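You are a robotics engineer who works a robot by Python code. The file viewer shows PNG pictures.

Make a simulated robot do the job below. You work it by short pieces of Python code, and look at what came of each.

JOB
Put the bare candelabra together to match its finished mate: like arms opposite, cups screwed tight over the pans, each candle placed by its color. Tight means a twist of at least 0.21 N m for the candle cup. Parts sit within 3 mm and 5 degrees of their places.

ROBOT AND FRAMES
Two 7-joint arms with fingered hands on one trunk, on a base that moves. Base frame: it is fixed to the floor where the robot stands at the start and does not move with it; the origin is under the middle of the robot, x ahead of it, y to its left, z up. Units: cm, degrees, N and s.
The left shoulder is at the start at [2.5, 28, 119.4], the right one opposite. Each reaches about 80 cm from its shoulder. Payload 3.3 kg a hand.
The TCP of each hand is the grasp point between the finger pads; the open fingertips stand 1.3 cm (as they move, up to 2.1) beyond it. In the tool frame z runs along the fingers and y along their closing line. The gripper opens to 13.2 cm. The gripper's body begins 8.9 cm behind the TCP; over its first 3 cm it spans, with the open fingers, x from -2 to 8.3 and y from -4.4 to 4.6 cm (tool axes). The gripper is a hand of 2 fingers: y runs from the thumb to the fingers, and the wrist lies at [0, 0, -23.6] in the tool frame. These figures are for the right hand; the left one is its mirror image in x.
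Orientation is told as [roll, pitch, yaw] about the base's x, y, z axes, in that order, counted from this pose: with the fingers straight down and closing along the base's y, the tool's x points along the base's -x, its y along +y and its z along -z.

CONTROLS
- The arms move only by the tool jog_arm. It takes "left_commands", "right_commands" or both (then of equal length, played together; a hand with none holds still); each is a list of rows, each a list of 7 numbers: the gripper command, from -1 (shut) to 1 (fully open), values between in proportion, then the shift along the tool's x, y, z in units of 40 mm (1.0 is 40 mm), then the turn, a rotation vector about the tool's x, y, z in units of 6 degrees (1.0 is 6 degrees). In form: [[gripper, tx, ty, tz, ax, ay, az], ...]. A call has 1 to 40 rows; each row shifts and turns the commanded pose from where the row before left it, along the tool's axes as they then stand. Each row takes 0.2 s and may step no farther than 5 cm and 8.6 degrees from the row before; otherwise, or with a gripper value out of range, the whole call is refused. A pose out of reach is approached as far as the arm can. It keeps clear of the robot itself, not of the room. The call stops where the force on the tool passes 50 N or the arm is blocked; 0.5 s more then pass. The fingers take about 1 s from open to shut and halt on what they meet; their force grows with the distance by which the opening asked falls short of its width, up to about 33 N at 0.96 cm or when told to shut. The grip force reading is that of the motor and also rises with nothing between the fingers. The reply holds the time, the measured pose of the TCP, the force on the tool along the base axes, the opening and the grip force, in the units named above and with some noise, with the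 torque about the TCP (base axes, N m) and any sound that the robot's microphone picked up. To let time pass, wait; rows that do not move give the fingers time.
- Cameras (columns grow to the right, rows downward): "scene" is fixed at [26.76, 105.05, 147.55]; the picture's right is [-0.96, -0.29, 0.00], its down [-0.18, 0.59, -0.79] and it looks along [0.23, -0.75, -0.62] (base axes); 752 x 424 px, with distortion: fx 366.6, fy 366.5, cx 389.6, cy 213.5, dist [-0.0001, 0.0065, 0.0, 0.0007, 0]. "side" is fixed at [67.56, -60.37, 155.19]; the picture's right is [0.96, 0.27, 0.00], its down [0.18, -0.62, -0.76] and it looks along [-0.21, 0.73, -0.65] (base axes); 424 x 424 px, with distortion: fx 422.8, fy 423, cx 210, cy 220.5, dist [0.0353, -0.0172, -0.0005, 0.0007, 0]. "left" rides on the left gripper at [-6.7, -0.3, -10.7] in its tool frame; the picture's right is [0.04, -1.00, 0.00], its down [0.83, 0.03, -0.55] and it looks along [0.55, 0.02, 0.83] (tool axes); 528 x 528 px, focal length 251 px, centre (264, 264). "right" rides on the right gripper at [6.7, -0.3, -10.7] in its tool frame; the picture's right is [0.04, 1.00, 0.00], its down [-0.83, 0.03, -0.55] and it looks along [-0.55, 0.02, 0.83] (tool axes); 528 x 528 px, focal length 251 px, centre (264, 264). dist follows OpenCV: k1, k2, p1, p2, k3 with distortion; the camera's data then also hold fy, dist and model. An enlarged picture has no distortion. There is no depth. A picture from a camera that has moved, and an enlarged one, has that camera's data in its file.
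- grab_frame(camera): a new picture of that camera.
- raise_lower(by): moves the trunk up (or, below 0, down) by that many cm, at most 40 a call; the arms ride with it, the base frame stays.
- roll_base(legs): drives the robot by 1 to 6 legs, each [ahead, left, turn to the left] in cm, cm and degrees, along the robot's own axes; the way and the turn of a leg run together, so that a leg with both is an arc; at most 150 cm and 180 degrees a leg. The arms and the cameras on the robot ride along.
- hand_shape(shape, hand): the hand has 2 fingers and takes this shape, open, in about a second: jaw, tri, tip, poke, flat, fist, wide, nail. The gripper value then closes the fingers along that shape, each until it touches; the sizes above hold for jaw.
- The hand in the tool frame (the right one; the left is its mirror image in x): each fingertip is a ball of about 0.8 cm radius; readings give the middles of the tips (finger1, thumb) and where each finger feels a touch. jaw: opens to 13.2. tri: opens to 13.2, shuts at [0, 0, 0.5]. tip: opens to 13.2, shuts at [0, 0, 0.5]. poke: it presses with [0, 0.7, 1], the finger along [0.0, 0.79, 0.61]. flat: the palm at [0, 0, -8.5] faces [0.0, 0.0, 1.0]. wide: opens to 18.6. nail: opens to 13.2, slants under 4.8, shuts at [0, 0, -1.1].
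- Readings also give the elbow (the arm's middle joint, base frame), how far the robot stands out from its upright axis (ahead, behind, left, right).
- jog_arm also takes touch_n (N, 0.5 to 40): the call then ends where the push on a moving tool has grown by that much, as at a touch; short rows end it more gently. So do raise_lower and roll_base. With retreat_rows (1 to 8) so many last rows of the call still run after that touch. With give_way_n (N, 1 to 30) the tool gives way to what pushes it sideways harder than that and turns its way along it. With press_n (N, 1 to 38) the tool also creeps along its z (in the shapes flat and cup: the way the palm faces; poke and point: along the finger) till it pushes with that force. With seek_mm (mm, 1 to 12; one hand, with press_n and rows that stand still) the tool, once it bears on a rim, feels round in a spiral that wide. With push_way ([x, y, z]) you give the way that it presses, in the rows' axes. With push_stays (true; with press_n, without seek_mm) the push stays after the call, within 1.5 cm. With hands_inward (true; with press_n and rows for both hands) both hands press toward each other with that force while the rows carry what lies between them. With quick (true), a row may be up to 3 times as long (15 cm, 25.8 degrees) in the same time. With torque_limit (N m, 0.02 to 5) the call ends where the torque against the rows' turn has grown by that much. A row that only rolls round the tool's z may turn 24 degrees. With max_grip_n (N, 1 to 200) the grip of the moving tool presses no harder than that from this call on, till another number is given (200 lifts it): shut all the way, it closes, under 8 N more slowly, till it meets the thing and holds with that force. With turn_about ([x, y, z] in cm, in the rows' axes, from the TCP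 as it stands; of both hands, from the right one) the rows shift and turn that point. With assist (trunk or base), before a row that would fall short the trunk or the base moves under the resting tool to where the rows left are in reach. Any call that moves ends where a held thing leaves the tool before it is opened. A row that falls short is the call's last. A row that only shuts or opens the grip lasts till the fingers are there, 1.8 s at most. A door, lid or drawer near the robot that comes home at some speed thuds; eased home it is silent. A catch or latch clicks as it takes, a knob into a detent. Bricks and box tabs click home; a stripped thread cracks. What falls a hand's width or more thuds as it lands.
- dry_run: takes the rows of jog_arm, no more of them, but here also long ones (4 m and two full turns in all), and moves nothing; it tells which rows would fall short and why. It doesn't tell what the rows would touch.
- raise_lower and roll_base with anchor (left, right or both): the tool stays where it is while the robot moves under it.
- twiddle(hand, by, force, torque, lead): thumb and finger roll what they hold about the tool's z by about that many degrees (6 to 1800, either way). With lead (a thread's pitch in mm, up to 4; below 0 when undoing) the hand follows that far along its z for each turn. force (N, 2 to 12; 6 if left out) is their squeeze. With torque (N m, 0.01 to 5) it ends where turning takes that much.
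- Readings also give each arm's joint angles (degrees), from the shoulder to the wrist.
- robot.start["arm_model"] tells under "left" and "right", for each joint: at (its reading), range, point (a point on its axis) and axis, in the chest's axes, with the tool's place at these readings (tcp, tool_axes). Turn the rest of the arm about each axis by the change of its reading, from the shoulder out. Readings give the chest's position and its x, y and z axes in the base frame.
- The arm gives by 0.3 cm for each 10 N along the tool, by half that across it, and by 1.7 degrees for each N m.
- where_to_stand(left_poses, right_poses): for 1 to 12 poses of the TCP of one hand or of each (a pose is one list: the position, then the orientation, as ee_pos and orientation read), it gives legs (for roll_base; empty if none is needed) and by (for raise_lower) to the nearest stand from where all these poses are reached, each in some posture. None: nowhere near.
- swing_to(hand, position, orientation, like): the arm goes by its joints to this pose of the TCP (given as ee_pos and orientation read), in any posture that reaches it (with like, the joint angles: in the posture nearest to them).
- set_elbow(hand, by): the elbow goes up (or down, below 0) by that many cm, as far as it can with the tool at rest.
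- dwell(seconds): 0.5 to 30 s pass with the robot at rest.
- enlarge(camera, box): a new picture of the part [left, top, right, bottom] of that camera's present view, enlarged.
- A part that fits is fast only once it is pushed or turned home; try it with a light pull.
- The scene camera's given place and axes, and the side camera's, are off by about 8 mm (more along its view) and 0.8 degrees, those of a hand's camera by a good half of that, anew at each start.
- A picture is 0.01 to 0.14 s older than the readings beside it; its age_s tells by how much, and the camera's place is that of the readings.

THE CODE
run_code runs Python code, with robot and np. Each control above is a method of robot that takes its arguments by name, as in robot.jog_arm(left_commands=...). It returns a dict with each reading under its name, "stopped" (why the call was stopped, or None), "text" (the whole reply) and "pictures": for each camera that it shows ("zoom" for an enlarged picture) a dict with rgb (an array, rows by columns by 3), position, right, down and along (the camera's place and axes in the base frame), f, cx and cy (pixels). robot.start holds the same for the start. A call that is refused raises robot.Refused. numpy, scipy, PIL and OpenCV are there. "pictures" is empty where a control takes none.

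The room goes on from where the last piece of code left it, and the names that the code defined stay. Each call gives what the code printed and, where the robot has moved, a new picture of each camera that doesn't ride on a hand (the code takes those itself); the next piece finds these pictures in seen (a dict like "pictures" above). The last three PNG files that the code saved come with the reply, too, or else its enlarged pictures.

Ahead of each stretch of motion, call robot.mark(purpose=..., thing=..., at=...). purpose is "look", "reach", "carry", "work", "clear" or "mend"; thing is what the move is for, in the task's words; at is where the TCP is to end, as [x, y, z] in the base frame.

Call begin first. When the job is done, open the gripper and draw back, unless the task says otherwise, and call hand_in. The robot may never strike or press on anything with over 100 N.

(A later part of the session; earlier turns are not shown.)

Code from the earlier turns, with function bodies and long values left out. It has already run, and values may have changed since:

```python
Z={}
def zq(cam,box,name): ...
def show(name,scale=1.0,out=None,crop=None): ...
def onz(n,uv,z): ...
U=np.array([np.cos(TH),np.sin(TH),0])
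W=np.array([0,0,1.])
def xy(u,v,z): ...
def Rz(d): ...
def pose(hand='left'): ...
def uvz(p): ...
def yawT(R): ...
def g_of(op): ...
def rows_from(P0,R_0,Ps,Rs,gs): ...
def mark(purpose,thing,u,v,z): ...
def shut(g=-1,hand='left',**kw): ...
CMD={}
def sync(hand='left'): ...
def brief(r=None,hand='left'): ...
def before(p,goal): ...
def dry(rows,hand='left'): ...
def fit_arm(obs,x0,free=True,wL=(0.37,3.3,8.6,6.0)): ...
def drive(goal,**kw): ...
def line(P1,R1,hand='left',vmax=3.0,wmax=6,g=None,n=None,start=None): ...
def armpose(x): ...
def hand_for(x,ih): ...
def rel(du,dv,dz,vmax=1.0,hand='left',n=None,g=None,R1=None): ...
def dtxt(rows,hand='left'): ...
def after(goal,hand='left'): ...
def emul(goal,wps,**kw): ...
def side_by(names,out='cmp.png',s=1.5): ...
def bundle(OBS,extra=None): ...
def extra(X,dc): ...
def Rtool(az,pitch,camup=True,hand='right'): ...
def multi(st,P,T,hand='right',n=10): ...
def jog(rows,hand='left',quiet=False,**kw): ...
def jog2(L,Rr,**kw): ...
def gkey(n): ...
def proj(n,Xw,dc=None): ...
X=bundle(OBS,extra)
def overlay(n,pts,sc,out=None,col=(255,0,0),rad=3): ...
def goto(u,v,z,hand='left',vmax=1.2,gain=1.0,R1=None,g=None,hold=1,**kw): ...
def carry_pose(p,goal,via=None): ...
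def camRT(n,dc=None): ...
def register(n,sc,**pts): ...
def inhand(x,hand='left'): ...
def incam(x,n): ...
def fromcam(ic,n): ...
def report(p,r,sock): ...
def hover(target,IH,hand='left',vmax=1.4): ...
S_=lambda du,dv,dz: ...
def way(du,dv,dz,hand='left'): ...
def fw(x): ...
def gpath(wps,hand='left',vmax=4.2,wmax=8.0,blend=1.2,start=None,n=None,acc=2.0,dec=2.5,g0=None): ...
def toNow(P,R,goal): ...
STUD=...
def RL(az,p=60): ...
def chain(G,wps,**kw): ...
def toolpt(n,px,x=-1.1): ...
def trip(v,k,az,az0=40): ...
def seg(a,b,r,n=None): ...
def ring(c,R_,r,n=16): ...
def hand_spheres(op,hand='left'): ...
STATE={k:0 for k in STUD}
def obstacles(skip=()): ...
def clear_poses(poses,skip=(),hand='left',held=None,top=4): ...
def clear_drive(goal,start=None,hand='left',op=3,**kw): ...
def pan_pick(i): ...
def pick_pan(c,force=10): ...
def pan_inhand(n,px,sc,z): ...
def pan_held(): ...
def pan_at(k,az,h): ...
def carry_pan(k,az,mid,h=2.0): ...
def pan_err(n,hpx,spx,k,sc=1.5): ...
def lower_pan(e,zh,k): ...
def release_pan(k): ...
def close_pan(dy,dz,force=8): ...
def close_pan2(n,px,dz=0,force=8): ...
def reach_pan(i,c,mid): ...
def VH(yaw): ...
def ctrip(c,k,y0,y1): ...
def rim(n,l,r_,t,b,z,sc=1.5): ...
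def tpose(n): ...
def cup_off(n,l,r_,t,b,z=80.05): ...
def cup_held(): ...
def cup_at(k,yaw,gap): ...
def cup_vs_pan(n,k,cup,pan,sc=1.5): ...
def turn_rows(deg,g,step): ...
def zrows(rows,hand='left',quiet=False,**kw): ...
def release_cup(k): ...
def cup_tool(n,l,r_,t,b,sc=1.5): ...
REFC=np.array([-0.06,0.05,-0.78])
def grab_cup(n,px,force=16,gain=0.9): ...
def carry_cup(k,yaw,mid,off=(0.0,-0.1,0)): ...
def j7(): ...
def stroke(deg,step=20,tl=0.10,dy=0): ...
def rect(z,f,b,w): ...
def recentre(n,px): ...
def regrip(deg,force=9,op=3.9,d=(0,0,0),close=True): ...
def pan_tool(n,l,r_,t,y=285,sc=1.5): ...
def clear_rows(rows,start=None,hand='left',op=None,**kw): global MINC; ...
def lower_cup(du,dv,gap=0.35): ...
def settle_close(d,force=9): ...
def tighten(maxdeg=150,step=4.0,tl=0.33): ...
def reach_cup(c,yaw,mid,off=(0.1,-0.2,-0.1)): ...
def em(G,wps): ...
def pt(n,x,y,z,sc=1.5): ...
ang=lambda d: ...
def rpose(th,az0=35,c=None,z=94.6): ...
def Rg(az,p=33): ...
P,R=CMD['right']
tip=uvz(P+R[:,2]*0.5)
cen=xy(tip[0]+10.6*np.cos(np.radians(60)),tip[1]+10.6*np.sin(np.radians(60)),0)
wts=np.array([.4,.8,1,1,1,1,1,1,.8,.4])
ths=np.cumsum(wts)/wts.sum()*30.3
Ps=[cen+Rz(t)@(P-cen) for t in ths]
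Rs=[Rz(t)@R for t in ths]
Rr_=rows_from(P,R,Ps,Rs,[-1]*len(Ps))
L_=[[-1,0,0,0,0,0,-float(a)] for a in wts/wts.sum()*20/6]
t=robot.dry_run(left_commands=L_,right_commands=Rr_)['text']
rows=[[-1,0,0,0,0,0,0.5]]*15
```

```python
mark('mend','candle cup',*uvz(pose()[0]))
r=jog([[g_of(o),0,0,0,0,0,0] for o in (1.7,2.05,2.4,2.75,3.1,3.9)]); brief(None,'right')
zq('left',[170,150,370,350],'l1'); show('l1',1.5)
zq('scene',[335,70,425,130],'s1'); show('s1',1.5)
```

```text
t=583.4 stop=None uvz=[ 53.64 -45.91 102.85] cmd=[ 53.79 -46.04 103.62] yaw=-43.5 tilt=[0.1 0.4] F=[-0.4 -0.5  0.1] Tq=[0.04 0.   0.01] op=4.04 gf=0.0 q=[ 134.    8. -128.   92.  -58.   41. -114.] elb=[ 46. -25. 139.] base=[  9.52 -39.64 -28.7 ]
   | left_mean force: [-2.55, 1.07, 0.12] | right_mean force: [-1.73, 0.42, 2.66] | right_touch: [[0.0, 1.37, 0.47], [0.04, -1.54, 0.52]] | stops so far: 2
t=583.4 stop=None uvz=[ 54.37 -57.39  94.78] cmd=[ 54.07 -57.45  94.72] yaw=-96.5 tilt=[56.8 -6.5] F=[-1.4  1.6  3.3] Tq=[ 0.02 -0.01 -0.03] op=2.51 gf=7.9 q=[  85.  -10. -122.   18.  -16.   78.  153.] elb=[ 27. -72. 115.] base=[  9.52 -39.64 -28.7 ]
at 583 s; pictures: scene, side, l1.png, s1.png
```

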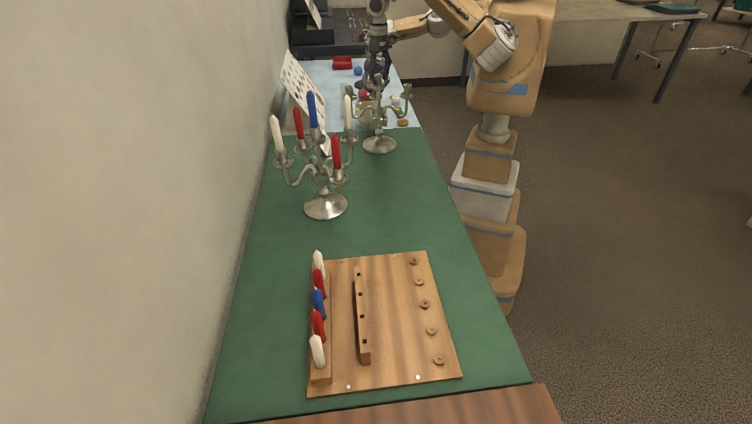

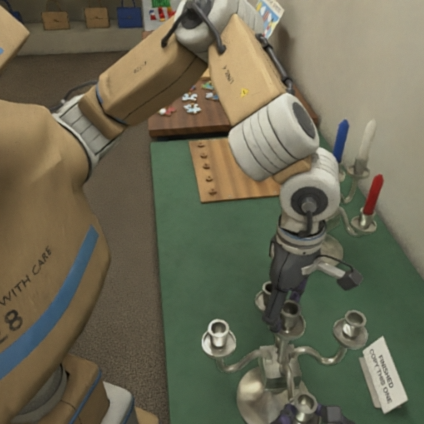

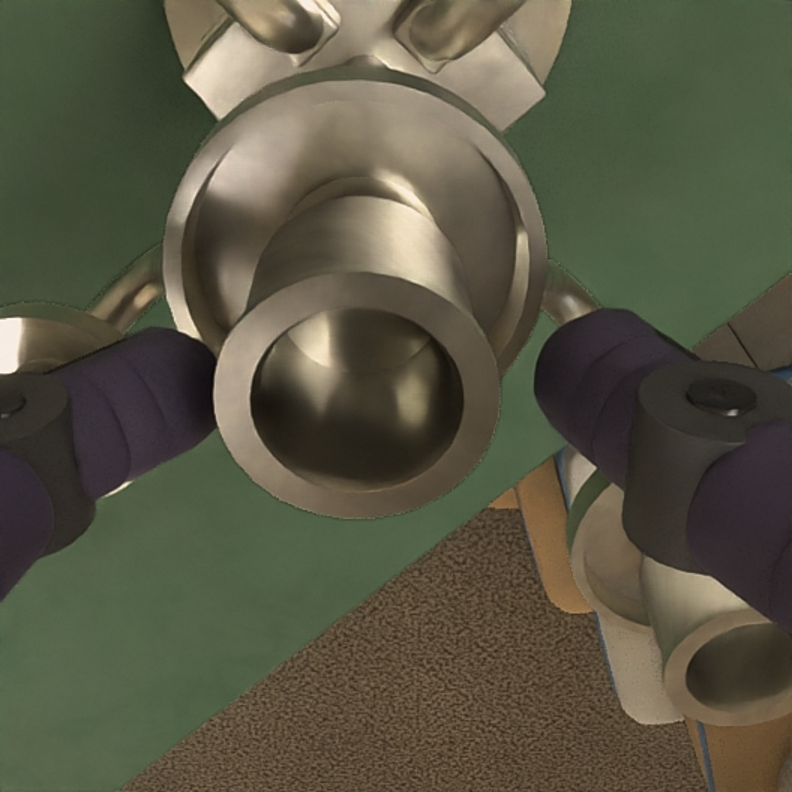

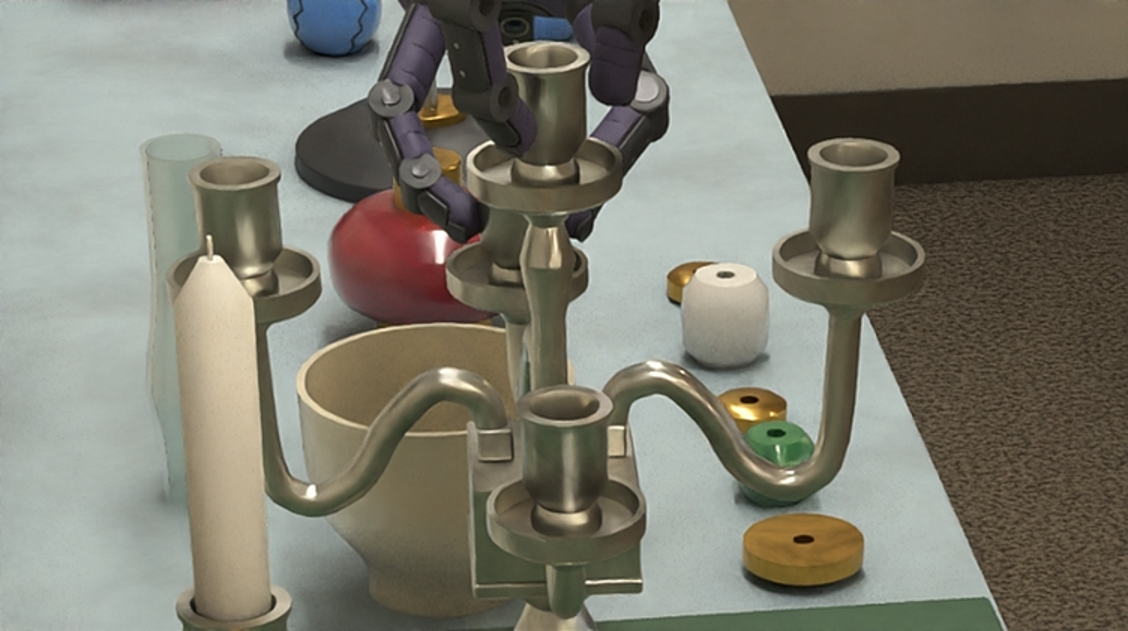

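```python
e=cup_tool('l1',213,499,271,519)-REFC; print(e.round(2))
e[2]=0.1; P,R=CMD['left']
r=jog(rows_from(P,R,[P+R@e*0.5,P+R@e*0.95],[R,R],[g_of(3.9),g_of(3.5)])+[[g_of(3.5),0,0,0,0,0,0]])
zq('left',[170,150,370,350],'l1'); show('l1',1.5)
```

```text
[-0.5   0.24 -0.06]
t=584.3 stop=None uvz=[ 54.2  -46.29 102.88] cmd=[ 54.29 -46.2  103.53] yaw=-43.4 tilt=[-0.5 -0.1] F=[-0.1  0.6 -0.5] Tq=[-0.02  0.03 -0.02] op=3.41 gf=0.1 q=[ 133.    7. -129.   89.  -58.   41. -115.] elb=[ 46. -26. 138.] base=[  9.52 -39.64 -28.7 ]
   | right_touch: [[-0.03, 1.27, 0.46], [-0.03, -1.62, 0.44]] | stops so far: 2
at 584 s; pictures: scene, side, l1.png
```

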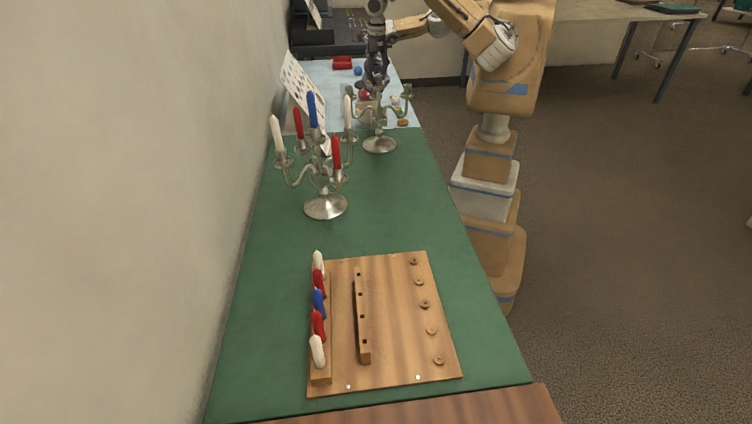

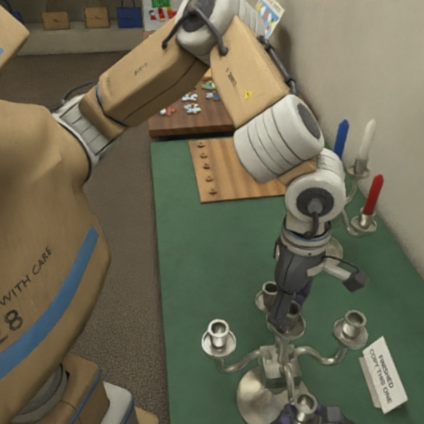

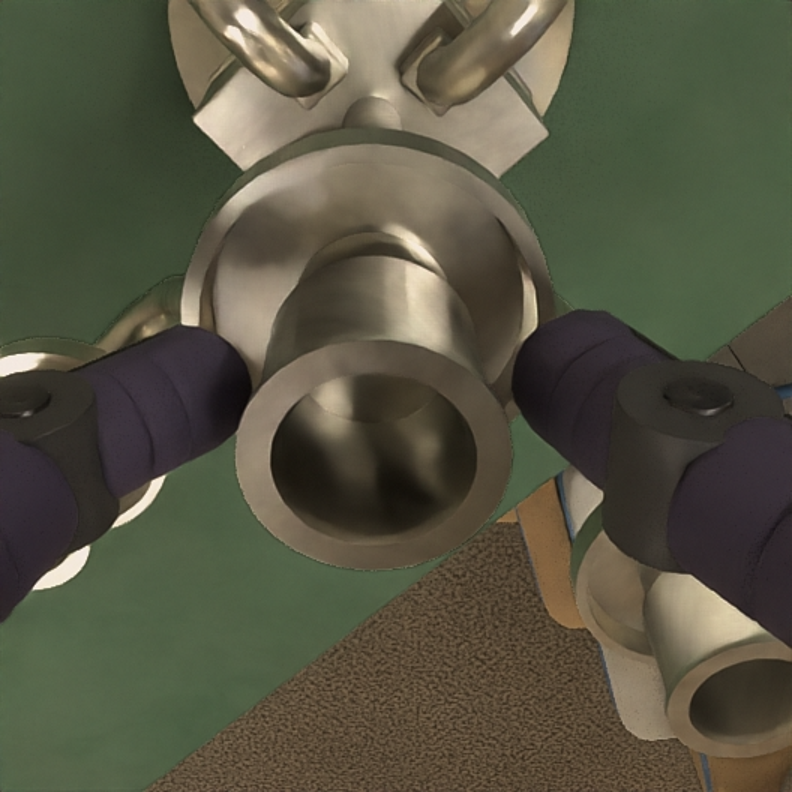

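```python
e=cup_tool('l1',235,513,339,571)-REFC; print(e.round(2))
e[2]=0; P,R=CMD['left']
jog(rows_from(P,R,[P+R@e*0.7],[R],[g_of(3.15)]),quiet=True); r=shut(-1,max_grip_n=10)
zq('left',[170,150,370,350],'l1'); show('l1',1.5)
```

```text
[ 0.25  0.06 -0.17]
t=585.7 stop=None uvz=[ 54.14 -46.17 102.85] cmd=[ 54.19 -46.05 103.53] yaw=-43.4 tilt=[-0.5 -0.1] F=[1.1 1.6 0.5] Tq=[ 0.03 -0.    0.03] op=2.8 gf=10.3 q=[ 133.    8. -129.   90.  -58.   41. -115.] elb=[ 46. -26. 138.] base=[  9.52 -39.64 -28.7 ]
   | left_mean force: [-0.07, 0.84, 0.14] | left_touch: [[-0.12, 1.51, 0.53], [0.09, -1.4, 0.43]] | right_mean force: [-2.16, 0.48, 3.09] | right_touch: [[-0.01, 1.33, 0.46], [0.01, -1.6, 0.55]] | stops so far: 2
at 586 s; pictures: scene, side, l1.png
```

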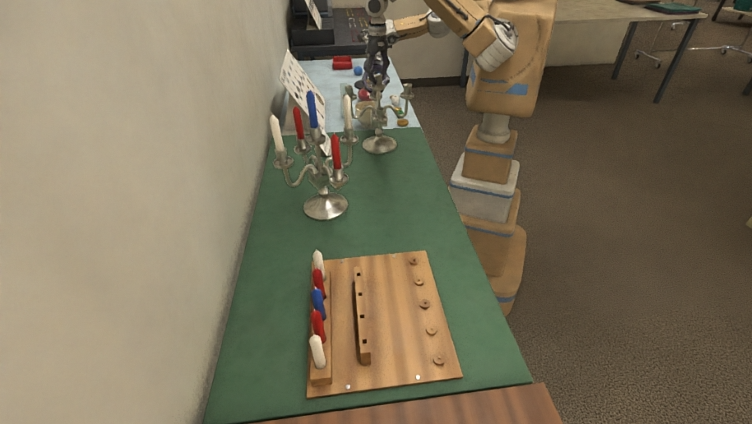

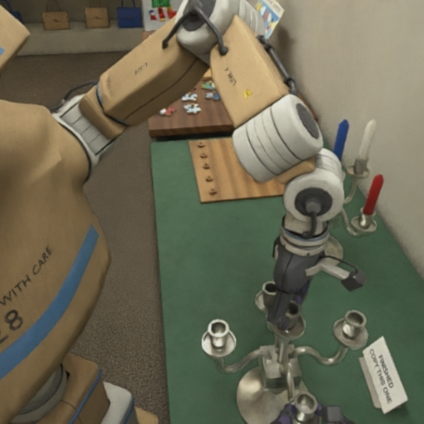

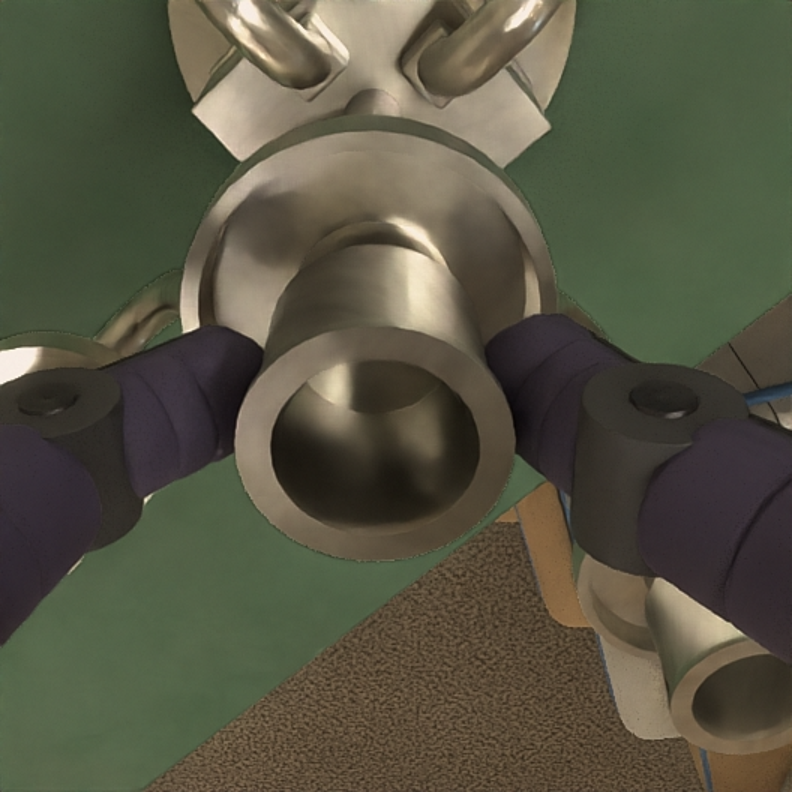

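```python
mark('work','candle cup',*uvz(pose()[0]))
r=zrows([[-1,0,0,0,0,0,0]]*2+[[-1,0,0,0,0,0,0.35]]*7,torque_limit=0.30,max_grip_n=32); brief(None,'right')
zq('scene',[335,70,425,130],'s1'); show('s1',1.5)
```

```text
turned 5.1
t=587.7 stop=stopped in row 6 (left hand): the torque grew by the amount asked; the commanded pose is now the measured one uvz=[ 54.14 -46.19 102.83] cmd=[ 54.19 -46.05 103.51] yaw=-48.5 tilt=[-0.2  0.4] F=[-1.5  1.2 -0.4] Tq=[0.04 0.02 0.29] op=2.67 gf=31.9 q=[ 134.    7. -130.   90.  -56.   42. -120.] elb=[ 46. -25. 139.] base=[  9.52 -39.64 -28.7 ]
   | left_touch: [[-0.11, 1.62, 0.39], [0.09, -1.4, 0.33]] | right_touch: [[0.07, 1.29, 0.57], [0.03, -1.55, 0.48]] | stops so far: 2 | stopped in row 6 (left hand): the torque grew by the amount asked; the commanded pose is now the measured one
t=587.7 stop=stopped in row 6 (left hand): the torque grew by the amount asked; the commanded pose is now the measured one uvz=[ 54.43 -57.34  94.75] cmd=[ 54.07 -57.45  94.72] yaw=-96.5 tilt=[56.5 -6.4] F=[-1.5  0.6  2.2] Tq=[ 0.03 -0.03 -0.03] op=2.5 gf=8.0 q=[  85.  -10. -122.   19.  -16.   78.  152.] elb=[ 26. -72. 115.] base=[  9.52 -39.64 -28.7 ]
at 588 s; pictures: scene, side, s1.png
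```

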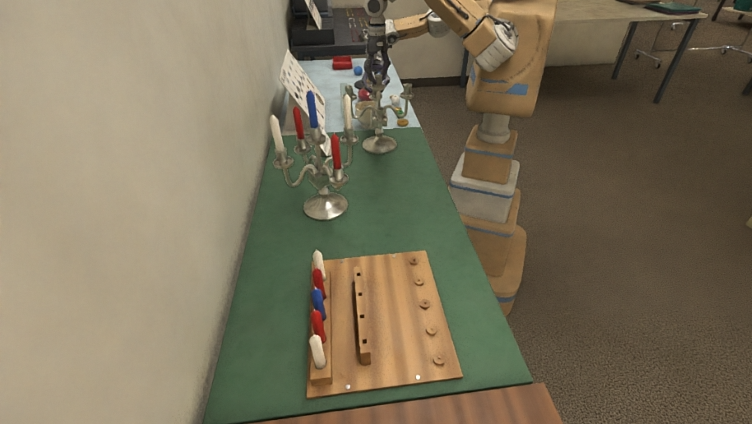

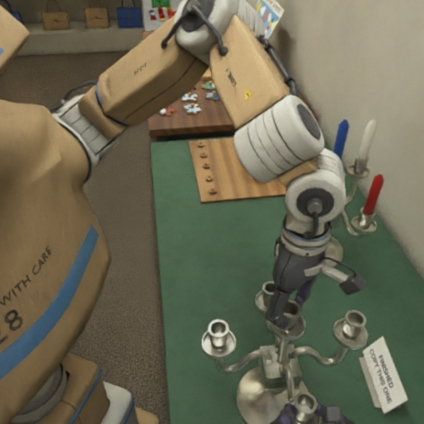

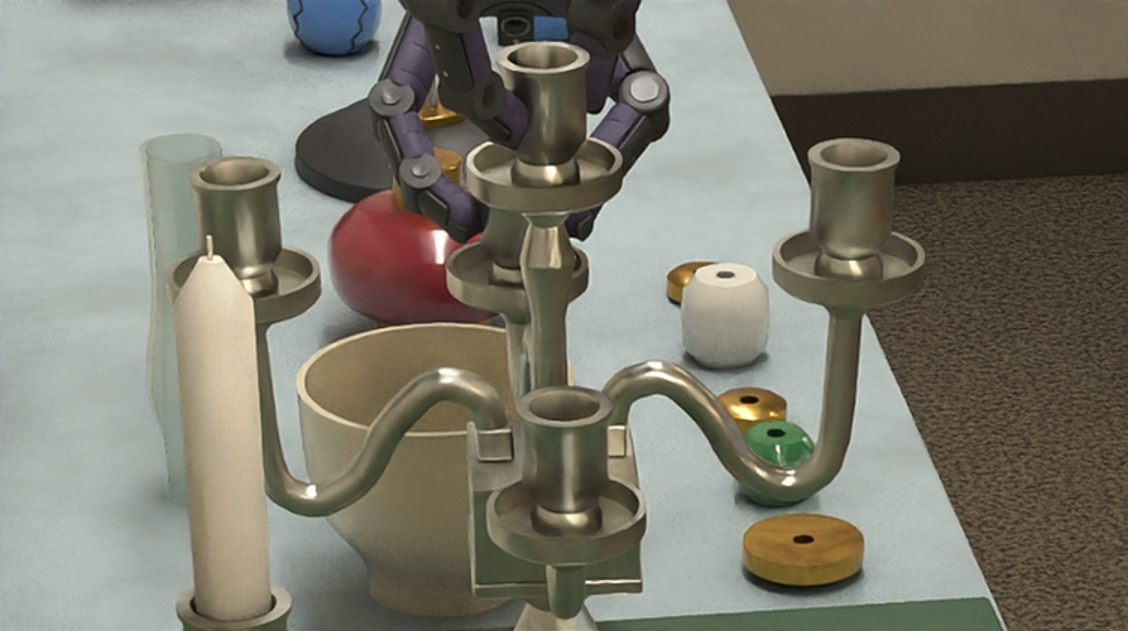

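```python
mark('clear','candle cup',*uvz(pose()[0]))
r=jog2([[g_of(o),0,0,0,0,0,0] for o in (2.2,2.7,3.3,4.2)],[[g_of(o),0,0,0,0,0,0] for o in (2.4,3.0,3.8,4.8)])
STATE['centre']=2; sync('left'); sync('right')
zq('scene',[335,70,425,130],'s1'); show('s1',1.5)
zq('scene',[285,240,355,395],'s2'); show('s2',1.5)
print(uvz(onz('scene',np.array([208,410]),76)) if 'scene' in Z else list(Z)[:10])
```

```text
t=590.2 stop=None uvz=[ 54.16 -46.2  102.82] cmd=[ 54.19 -46.05 103.51] yaw=-49.1 tilt=[-0.2  0.2] F=[-0.5 -0.3  0.2] Tq=[0.01 0.03 0.01] op=4.21 gf=0.0 q=[ 134.    7. -130.   90.  -56.   42. -120.] elb=[ 46. -26. 139.] base=[  9.52 -39.64 -28.7 ]
   | left_mean force: [-0.4, 0.07, 0.31] | right_mean force: [-0.44, 0.12, 0.26] | stops so far: 2
t=590.2 stop=None uvz=[ 54.48 -57.37  94.73] cmd=[ 54.07 -57.45  94.72] yaw=-96.6 tilt=[56.6 -6.6] F=[ 0.2 -0.4 -0.5] Tq=[0.   0.   0.03] op=4.84 gf=0.1 q=[  85.  -10. -122.   19.  -16.   78.  152.] elb=[ 26. -72. 115.] base=[  9.52 -39.64 -28.7 ]
['s_board', 's_cand', 'd_bare', 'd_cand', 'd_board', 'd_cups', 'l0', 'r0', 's_arms', 's1']
at 590 s; pictures: scene, side, s1.png, s2.png
```

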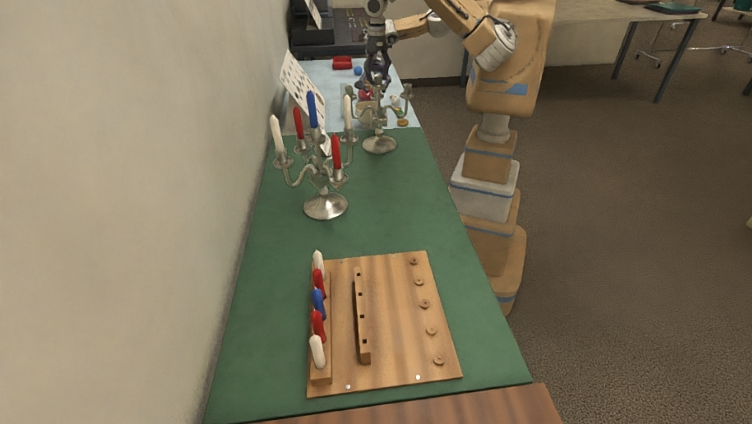

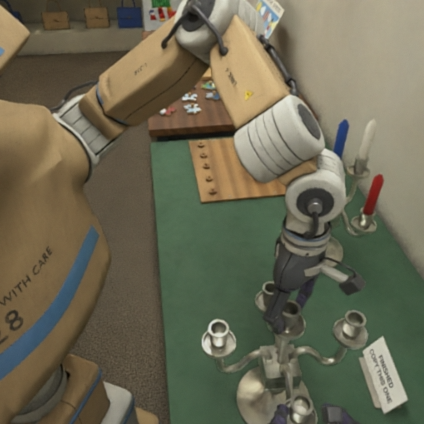

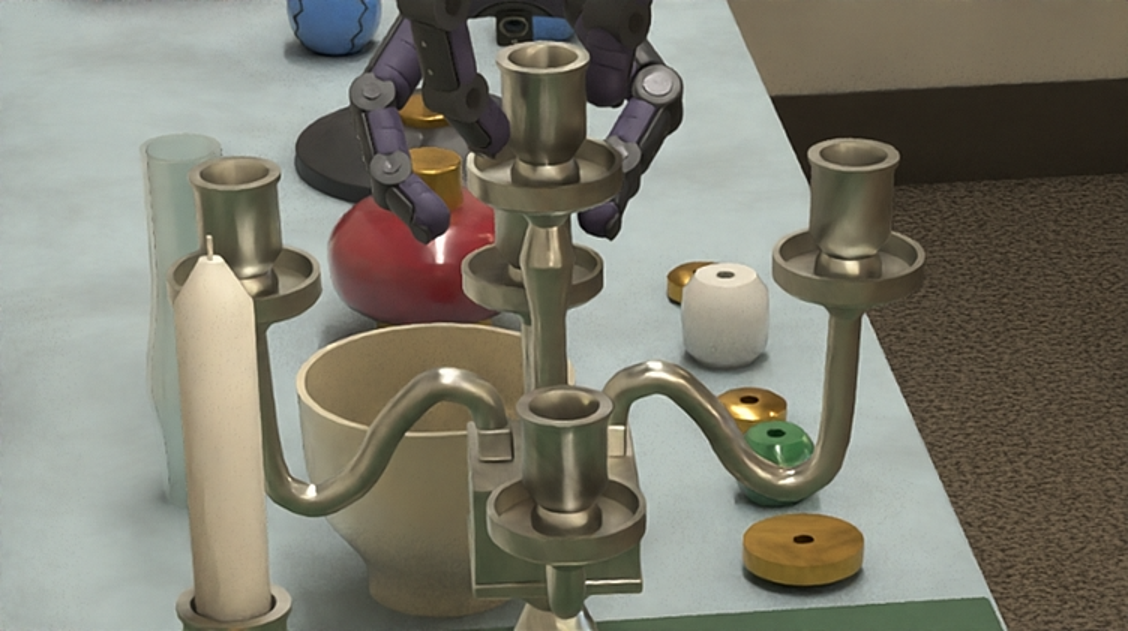

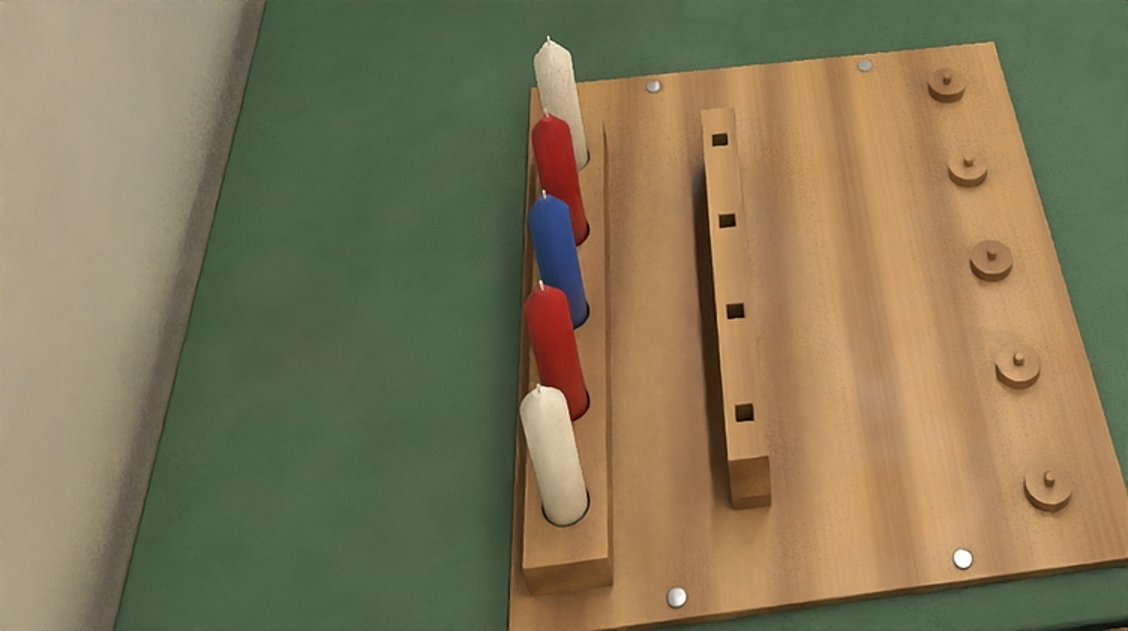

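```python
B={'front':pt('s1',854,154,100.2),'left':pt('s1',564,406,96.0),'back':pt('s1',235,172,100.2),'centre':pt('s1',543,57,103.8)}
for k in B: print(k,B[k].round(2))
print(ang(B['back']-B['front']),ang(B['left']-B['centre'])-90)
print('right pan',pt('s1',533,268,92.35),'was',pt('s0',532.5,268,92.35),'left pan',pt('s1',567,511,92.35),'was',pt('s0',602,508,92.35))
print('wall',pt('s2',117,625,76),pt('s2',266,5,76))
print('block',pt('s2',526,568,79),pt('s2',607,558,79),pt('s2',529,594,77),pt('s2',612,584,77))
zq('right',[120,100,420,400],'r1'); show('r1',1.5)
zq('side',[190,270,400,424],'d2'); show('d2',1.5)
```

```text
front [ 43.37 -45.64 100.2 ]
left [ 54.73 -35.58  96.  ]
back [ 64.78 -46.98 100.2 ]
centre [ 54.08 -46.38 103.8 ]
-3.575433442842544 -3.461155687677575
right pan [ 53.6  -56.9   92.35] was [ 53.62 -56.9   92.35] left pan [ 54.72 -35.44  92.35] was [ 53.52 -35.51  92.35]
wall [97.97 48.36 76.  ] [98.09  4.85 76.  ]
block [78.1  49.73 79.  ] [74.29 49.75 79.  ] [78.23 49.99 77.  ] [74.26 50.03 77.  ]
at 590 s; pictures: r1.png, d2.png
```

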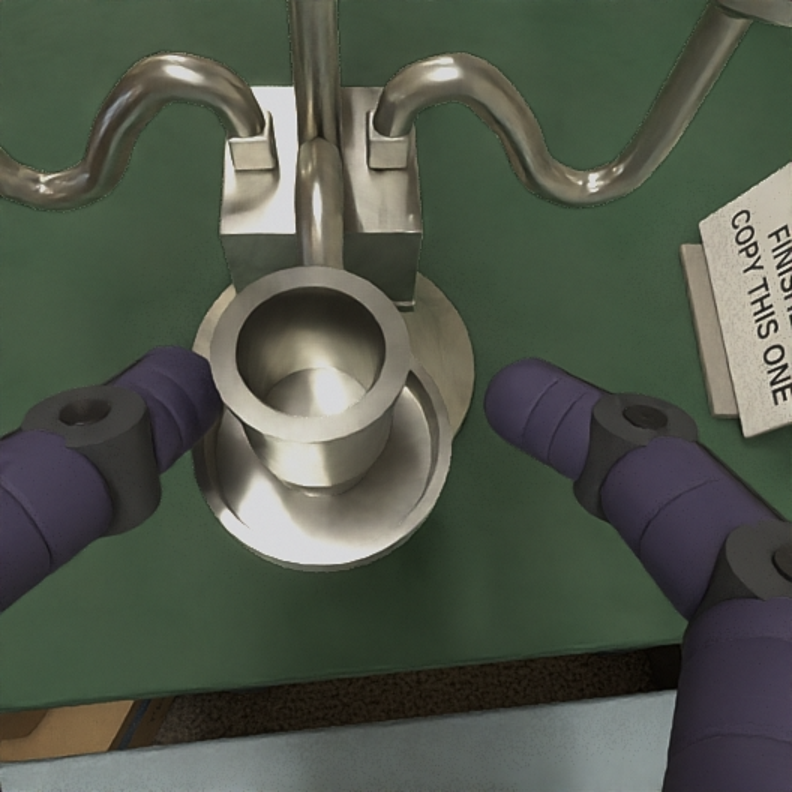

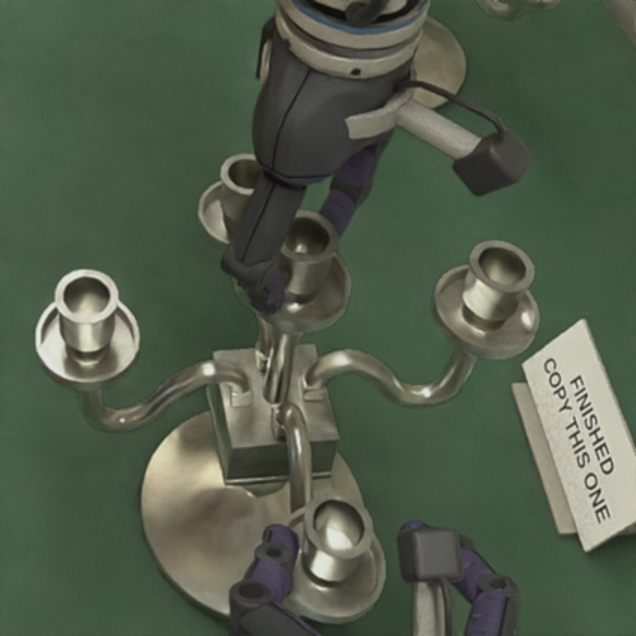

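```python
for k,p in {'front':(43.42,-45.62),'left':(54.72,-35.62),'back':(64.72,-47.03),'centre':(54.08,-46.36),'right':(53.58,-56.9)}.items(): STUD[k]=np.array([p[0],p[1],STUD[k][2]])
S2=np.array([9.7,-39.9,-29.5]); g=g_of(3.8)
T=(xy(54,-27,110),VH(135),g)
# placements from the present stand
for k in ['right','left','back','front','centre']:
    s=STUD[k]; w=[(CMD['left'][0]+W*6,VH(0),g),(xy(54,-33,110),VH(90),g),T,(xy(s[0],(s[1]-27)/2,max(114.5 if k=='right' else 110,s[2]+17)),VH(170),g),(xy(s[0],s[1],s[2]+16),VH(180),g),(xy(s[0],s[1],s[2]+11),VH(180),g),(xy(s[0],s[1],s[2]+17),VH(180),g),T]
    print(k,chain(S2,w))
for K in ['K2','K5']:
    p=uvz(X[K]); G=np.array([12,p[1]-30,-29.5]); P0,R0=after(G); dv=G[1]+39.9
    w=[(P0+W*6,VH(0),g),(xy(56.3,-33+dv,110),VH(90),g),(xy(56.3,-27+dv,110),VH(110),g),(xy(p[0],p[1],96),VH(90),g),(xy(p[0],p[1],86),VH(90),g),(xy(p[0],p[1],101),VH(90),g),(xy(56.3,-27+dv,110),VH(135),g)]
    print(K,p.round(2),chain(G,w))
```

```text
right (16, "left hand would fall short: row 12, 13 (row 12: the arm would meet the robot's body; short by 1.1 cm and 1.0 degrees; another posture of the arm reach")
left (14, 'every row is in reach')
back (14, 'left hand would fall short: row 11, 12 (row 11: joint 3, 5 at its end (1 is at the shoulder); short by 6.0 cm and 6.0 degrees; another posture of the ')
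front (14, 'every row is in reach')
centre (14, 'every row is in reach')
K2 [76.19 30.51 89.75] (14, 'every row is in reach')
K5 [76.19 46.98 89.75] (14, 'every row is in reach')
at 590 s; pictures: scene, side
```

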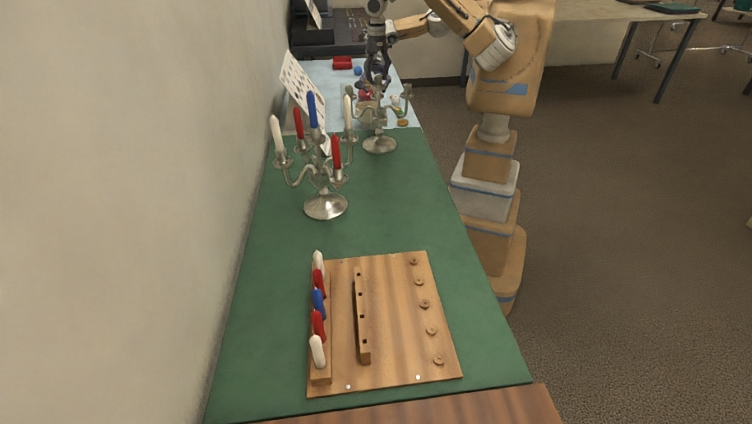

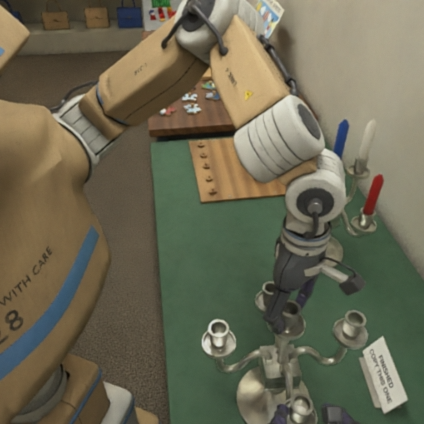

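```python
P,R=CMD['left']; Pr,Rr=CMD['right']; g=g_of(3.8)
wl=[(P+W*0.6,R,g_of(4.2),1.0),(P+W*4.5,R,g_of(4.2),2.5),(xy(54,-38,110),VH(20),g),(xy(54,-27,110),VH(70),g)]
wr=[(Pr-Rr[:,2]*0.8-U*0.35,Rr,g_of(5.4),1.0),(Pr-Rr[:,2]*7-U*0.4+W*1.5,Rr,g_of(5.4),3.0),(xy(36,-73,102),Rtool(75,55,True,'right'),g_of(4.5)),(xy(19.2,-81.9,102.7),VH(-80),g_of(3.8))]
L_=gpath(wl); Rr_=gpath(wr,hand='right'); n=max(len(L_),len(Rr_)); print(len(L_),len(Rr_))
L_=gpath(wl,n=n); Rr_=gpath(wr,hand='right',n=n)
print(clear_rows(L_),clear_rows(Rr_,hand='right'))
t=robot.dry_run(left_commands=L_,right_commands=Rr_)['text']; print(t[:300])
```

```text
17 15
[('top_centre', 0.5), ('stem', 3.0), ('top_back', 7.1), ('top_front', 7.2)] [('top_right', 0.1), ('tube_right', 3.2), ('stem', 8.5), ('top_centre', 8.7)]
every row is in reach
left fingertips at the last pose, as now bent (base frame): [[57.6, -1.5, 109.5], [63.0, -3.6, 109.5]]
right fingertips at the last pose, as now bent (base frame): [[53.9, -66.6, 102.2], [47.5, -67.5, 102.3]]
at 590 s; pictures: scene, side
```

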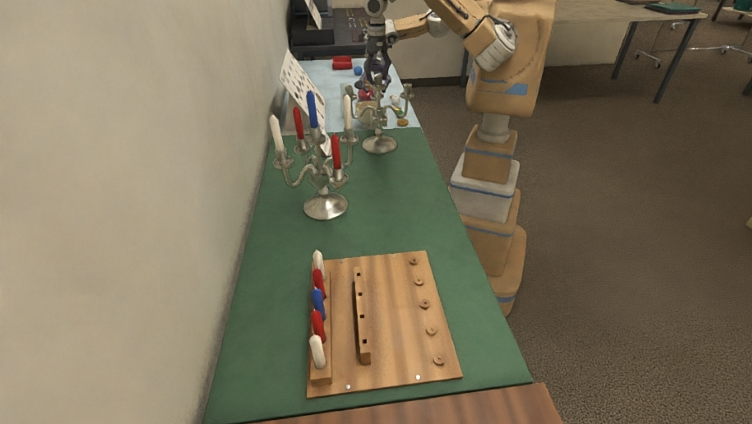

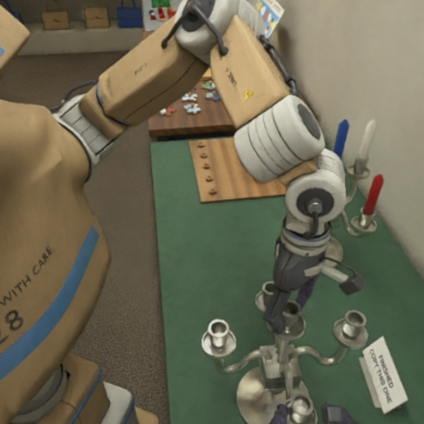

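```python
mark('clear','candelabra',54,-27,110); r=jog2(L_,Rr_)
T=(xy(54,-27,110),VH(135),g)
for k,Sx in [('right',S2),('right',np.array([10.3,-40,-34])),('back',S2)]:
  for yaw in (180,135,90):
    s=STUD[k]; w=[T,(xy(s[0],(s[1]-27)/2,max(114.5 if k=='right' else 110,s[2]+17)),VH(yaw),g),(xy(s[0],s[1]+(4 if k=='right' else 0),114.5 if k=='right' else s[2]+17),VH(yaw),g),(xy(s[0],s[1],s[2]+15),VH(yaw),g),(xy(s[0],s[1],s[2]+11),VH(yaw),g),(xy(s[0],s[1],s[2]+17),VH(yaw),g),T]
    print(k,Sx,yaw,chain(Sx,w))
```

```text
t=593.9 stop=None uvz=[ 53.94 -27.1  110.03] cmd=[ 54. -27. 110.] yaw=44.7 tilt=[-0.6 -0.1] F=[ 0.7  0.  -0.3] Tq=[-0.01  0.02 -0.03] op=3.83 gf=0.0 q=[ 153.   40. -129.  114.  -79.   42.  -45.] elb=[ 44.  -7. 140.] base=[  9.52 -39.64 -28.7 ]
   | stops so far: 2
t=593.9 stop=None uvz=[ 18.69 -81.92 102.67] cmd=[ 19.2 -81.9 102.7] yaw=-105.7 tilt=[ 0.2 -0.2] F=[ 0.   0.  -0.5] Tq=[-0.02  0.05 -0.01] op=3.7 gf=0.1 q=[ 146.   52. -124.  134.  -76.   30.  153.] elb=[ -1. -90. 135.] base=[  9.52 -39.64 -28.7 ]
right [  9.7 -39.9 -29.5] 180 (11, "left hand would fall short: row 7, 8 (row 7: the arm would meet the robot's body; short by 2.6 cm and 0.0 degrees; another posture of the arm reaches ")
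right [  9.7 -39.9 -29.5] 135 (10, "left hand would fall short: row 6, 7 (row 6: the arm would meet the robot's body; short by 1.6 cm and 0.0 degrees; another posture of the arm reaches ")
right [  9.7 -39.9 -29.5] 90 (11, "left hand would fall short: row 7, 8 (row 7: the arm would meet the robot's body; short by 2.0 cm and 0.0 degrees; another posture of the arm reaches ")
right [ 10.3 -40.  -34. ] 180 (11, 'every row is in reach')
right [ 10.3 -40.  -34. ] 135 (11, 'every row is in reach')
right [ 10.3 -40.  -34. ] 90 (11, 'every row is in reach')
back [  9.7 -39.9 -29.5] 180 (10, 'left hand would fall short: row 6, 7, 8 (row 6: joint 3, 5 at its end (1 is at the shoulder); short by 1.6 cm and 2.0 degrees; another posture of the ')
back [  9.7 -39.9 -29.5] 135 (9, 'left hand would fall short: row 5, 6, 7 (row 5: joint 3, 5 at its end (1 is at the shoulder); short by 0.7 cm and 0.0 degrees; another posture of the ')
back [  9.7 -39.9 -29.5] 90 (10, 'left hand would fall short: row 6, 7, 8 (row 6: joint 3, 5 at its end (1 is at the shoulder); short by 1.4 cm and 2.0 degrees; another posture of the ')
at 594 s; pictures: scene, side
```

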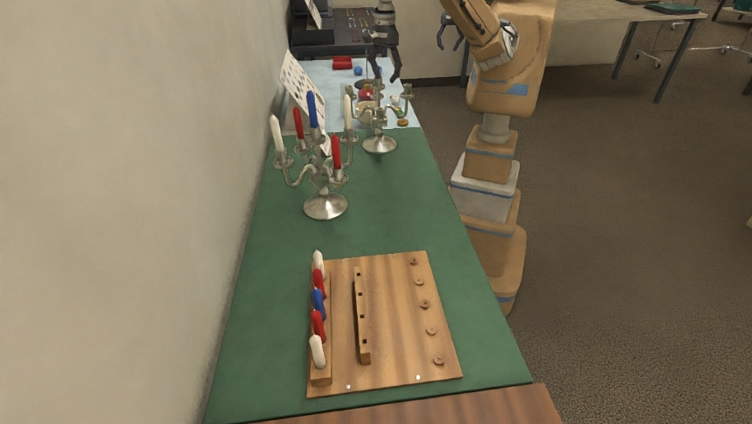

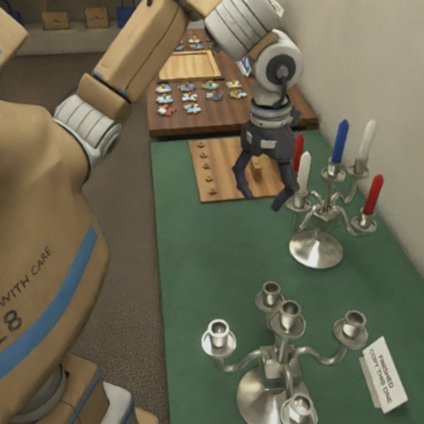

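```python
print(yawT(VH(70)),yawT(CMD['left'][1]),yawT(CMD['right'][1]))
```

```text
70.0 70.0 -80.0
at 594 s; pictures: none, as the robot has not moved
```

```python
R0=np.diag([-1.,1.,-1.]); brief(None,'left'); brief(None,'right'); print(yawT(CMD['left'][1]),yawT(CMD['right'][1]))
T=(xy(54,-27,110),VH(135),g)
for k,Sx in [('right',np.array([10.3,-40,-34])),('right',np.array([10.6,-39,-39])),('back',S2),('back',np.array([10.3,-40,-34])),('back',np.array([10.6,-39,-39]))]:
  for yaw in (180,135):
    s=STUD[k]; w=[T,(xy(s[0],(s[1]-27)/2,max(114.5 if k=='right' else 110,s[2]+16)),VH(yaw),g),(xy(s[0],s[1]+(4 if k=='right' else 0),114.5 if k=='right' else s[2]+16),VH(yaw),g),(xy(s[0],s[1],s[2]+15),VH(yaw),g),(xy(s[0],s[1],s[2]+11),VH(yaw),g),(xy(s[0],s[1],s[2]+17),VH(yaw),g),T]
    print(k,Sx,yaw,chain(Sx,w))
for K in ['K2']:
    p=uvz(X[K]); G=np.array([12,p[1]-30,-29.5]); dv=G[1]+39.9
    w=[(xy(p[0]-3,p[1]-2,99),VH(85),g),(xy(p[0],p[1],94),VH(90),g),(xy(p[0],p[1],86),VH(90),g),(xy(p[0],p[1],101),VH(90),g),(xy(56.3,-27+dv,110),VH(135),g)]
    print(K,p.round(2),chain(G,w), clear_drive(G,op=3.8))
```

```text
t=593.9 stop=None uvz=[ 53.94 -27.1  110.03] cmd=[ 54. -27. 110.] yaw=44.7 tilt=[-0.6 -0.1] F=[ 0.7  0.  -0.3] Tq=[-0.01  0.02 -0.03] op=3.83 gf=0.0 q=[ 153.   40. -129.  114.  -79.   42.  -45.] elb=[ 44.  -7. 140.] base=[  9.52 -39.64 -28.7 ]
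t=593.9 stop=None uvz=[ 18.69 -81.92 102.67] cmd=[ 19.2 -81.9 102.7] yaw=-105.7 tilt=[ 0.2 -0.2] F=[ 0.   0.  -0.5] Tq=[-0.02  0.05 -0.01] op=3.7 gf=0.1 q=[ 146.   52. -124.  134.  -76.   30.  153.] elb=[ -1. -90. 135.] base=[  9.52 -39.64 -28.7 ]
44.3 -105.7
right [ 10.3 -40.  -34. ] 180 (12, 'every row is in reach')
right [ 10.3 -40.  -34. ] 135 (12, 'every row is in reach')
right [ 10.6 -39.  -39. ] 180 (13, 'every row is in reach')
right [ 10.6 -39.  -39. ] 135 (12, 'every row is in reach')
back [  9.7 -39.9 -29.5] 180 (11, 'left hand would fall short: row 8, 9 (row 8: joint 3, 5 at its end (1 is at the shoulder); short by 4.8 cm and 0.0 degrees; another posture of the arm')
back [  9.7 -39.9 -29.5] 135 (10, 'left hand would fall short: row 7, 8 (row 7: joint 3, 5 at its end (1 is at the shoulder); short by 5.2 cm and 0.0 degrees; another posture of the arm')
back [ 10.3 -40.  -34. ] 180 (11, 'every row is in reach')
back [ 10.3 -40.  -34. ] 135 (10, 'every row is in reach')
back [ 10.6 -39.  -39. ] 180 (11, 'every row is in reach')
back [ 10.6 -39.  -39. ] 135 (10, 'every row is in reach')
K2 [76.19 30.51 89.75] (8, 'every row is in reach') [('model', 6.3), ('top_left', 14.7), ('top_centre', 17.8), ('tube_left', 19.4)]
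at 594 s; pictures: scene, side
```

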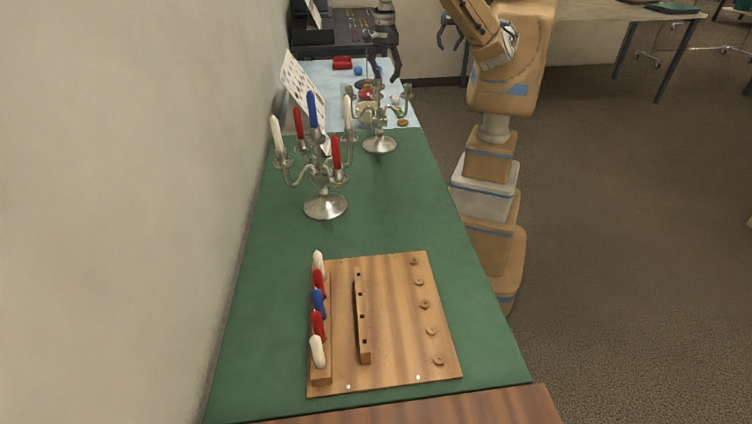

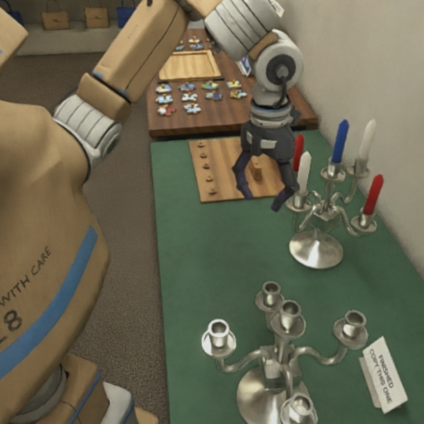

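```python
K='K2'; p=uvz(X[K]); G=np.array([12,p[1]-30,-29.5]); g=g_of(4.2)
mark('reach','red candle',p[0],p[1],86.3); r=drive(G); sync('left')
rows=gpath([(xy(p[0]-4,p[1]-3,99),VH(85),g),(xy(p[0],p[1],93.5),VH(90),g,3.5)],blend=1.5)+[[g,0,0,0,0,0,0]]
print(len(rows),clear_rows(rows)); t=dtxt(rows); print(t)
if t.startswith('every') and MINC>1:
    r=jog(rows); zq('left',[170,120,370,320],'l1'); show('l1',1.5)
    zq('scene',[295,235,345,300],'s1'); show('s1',1.5)
```

```text
t=596.7 stop=None uvz=[ 56.69  12.87 110.06] cmd=[ 56.75  12.98 110.03] yaw=43.9 tilt=[-0.2 -0.1] F=[-0.1 -0.2  0.7] Tq=[-0.04 -0.01  0.02] op=3.83 gf=0.0 q=[ 153.   40. -129.  114.  -79.   42.  -45.] elb=[ 47.  33. 140.] base=[ 11.65   0.82 -29.2 ]
   | stops so far: 2
12 [('K2', 3.4), ('K1', 5.7), ('K3', 5.7), ('K4', 10.2)]
every row is in reach
t=599.5 stop=None uvz=[76.25 30.39 93.42] cmd=[76.19 30.51 93.5 ] yaw=89.8 tilt=[-0.2 -0.1] F=[-0.5 -0.6  0.6] Tq=[0.   0.01 0.01] op=4.24 gf=0.0 q=[ 116.   49. -140.   53.  -73.   31.  -59.] elb=[ 55.  33. 127.] base=[ 11.65   0.76 -29.3 ]
   | stops so far: 2
at 599 s; pictures: scene, side, l1.png, s1.png
```

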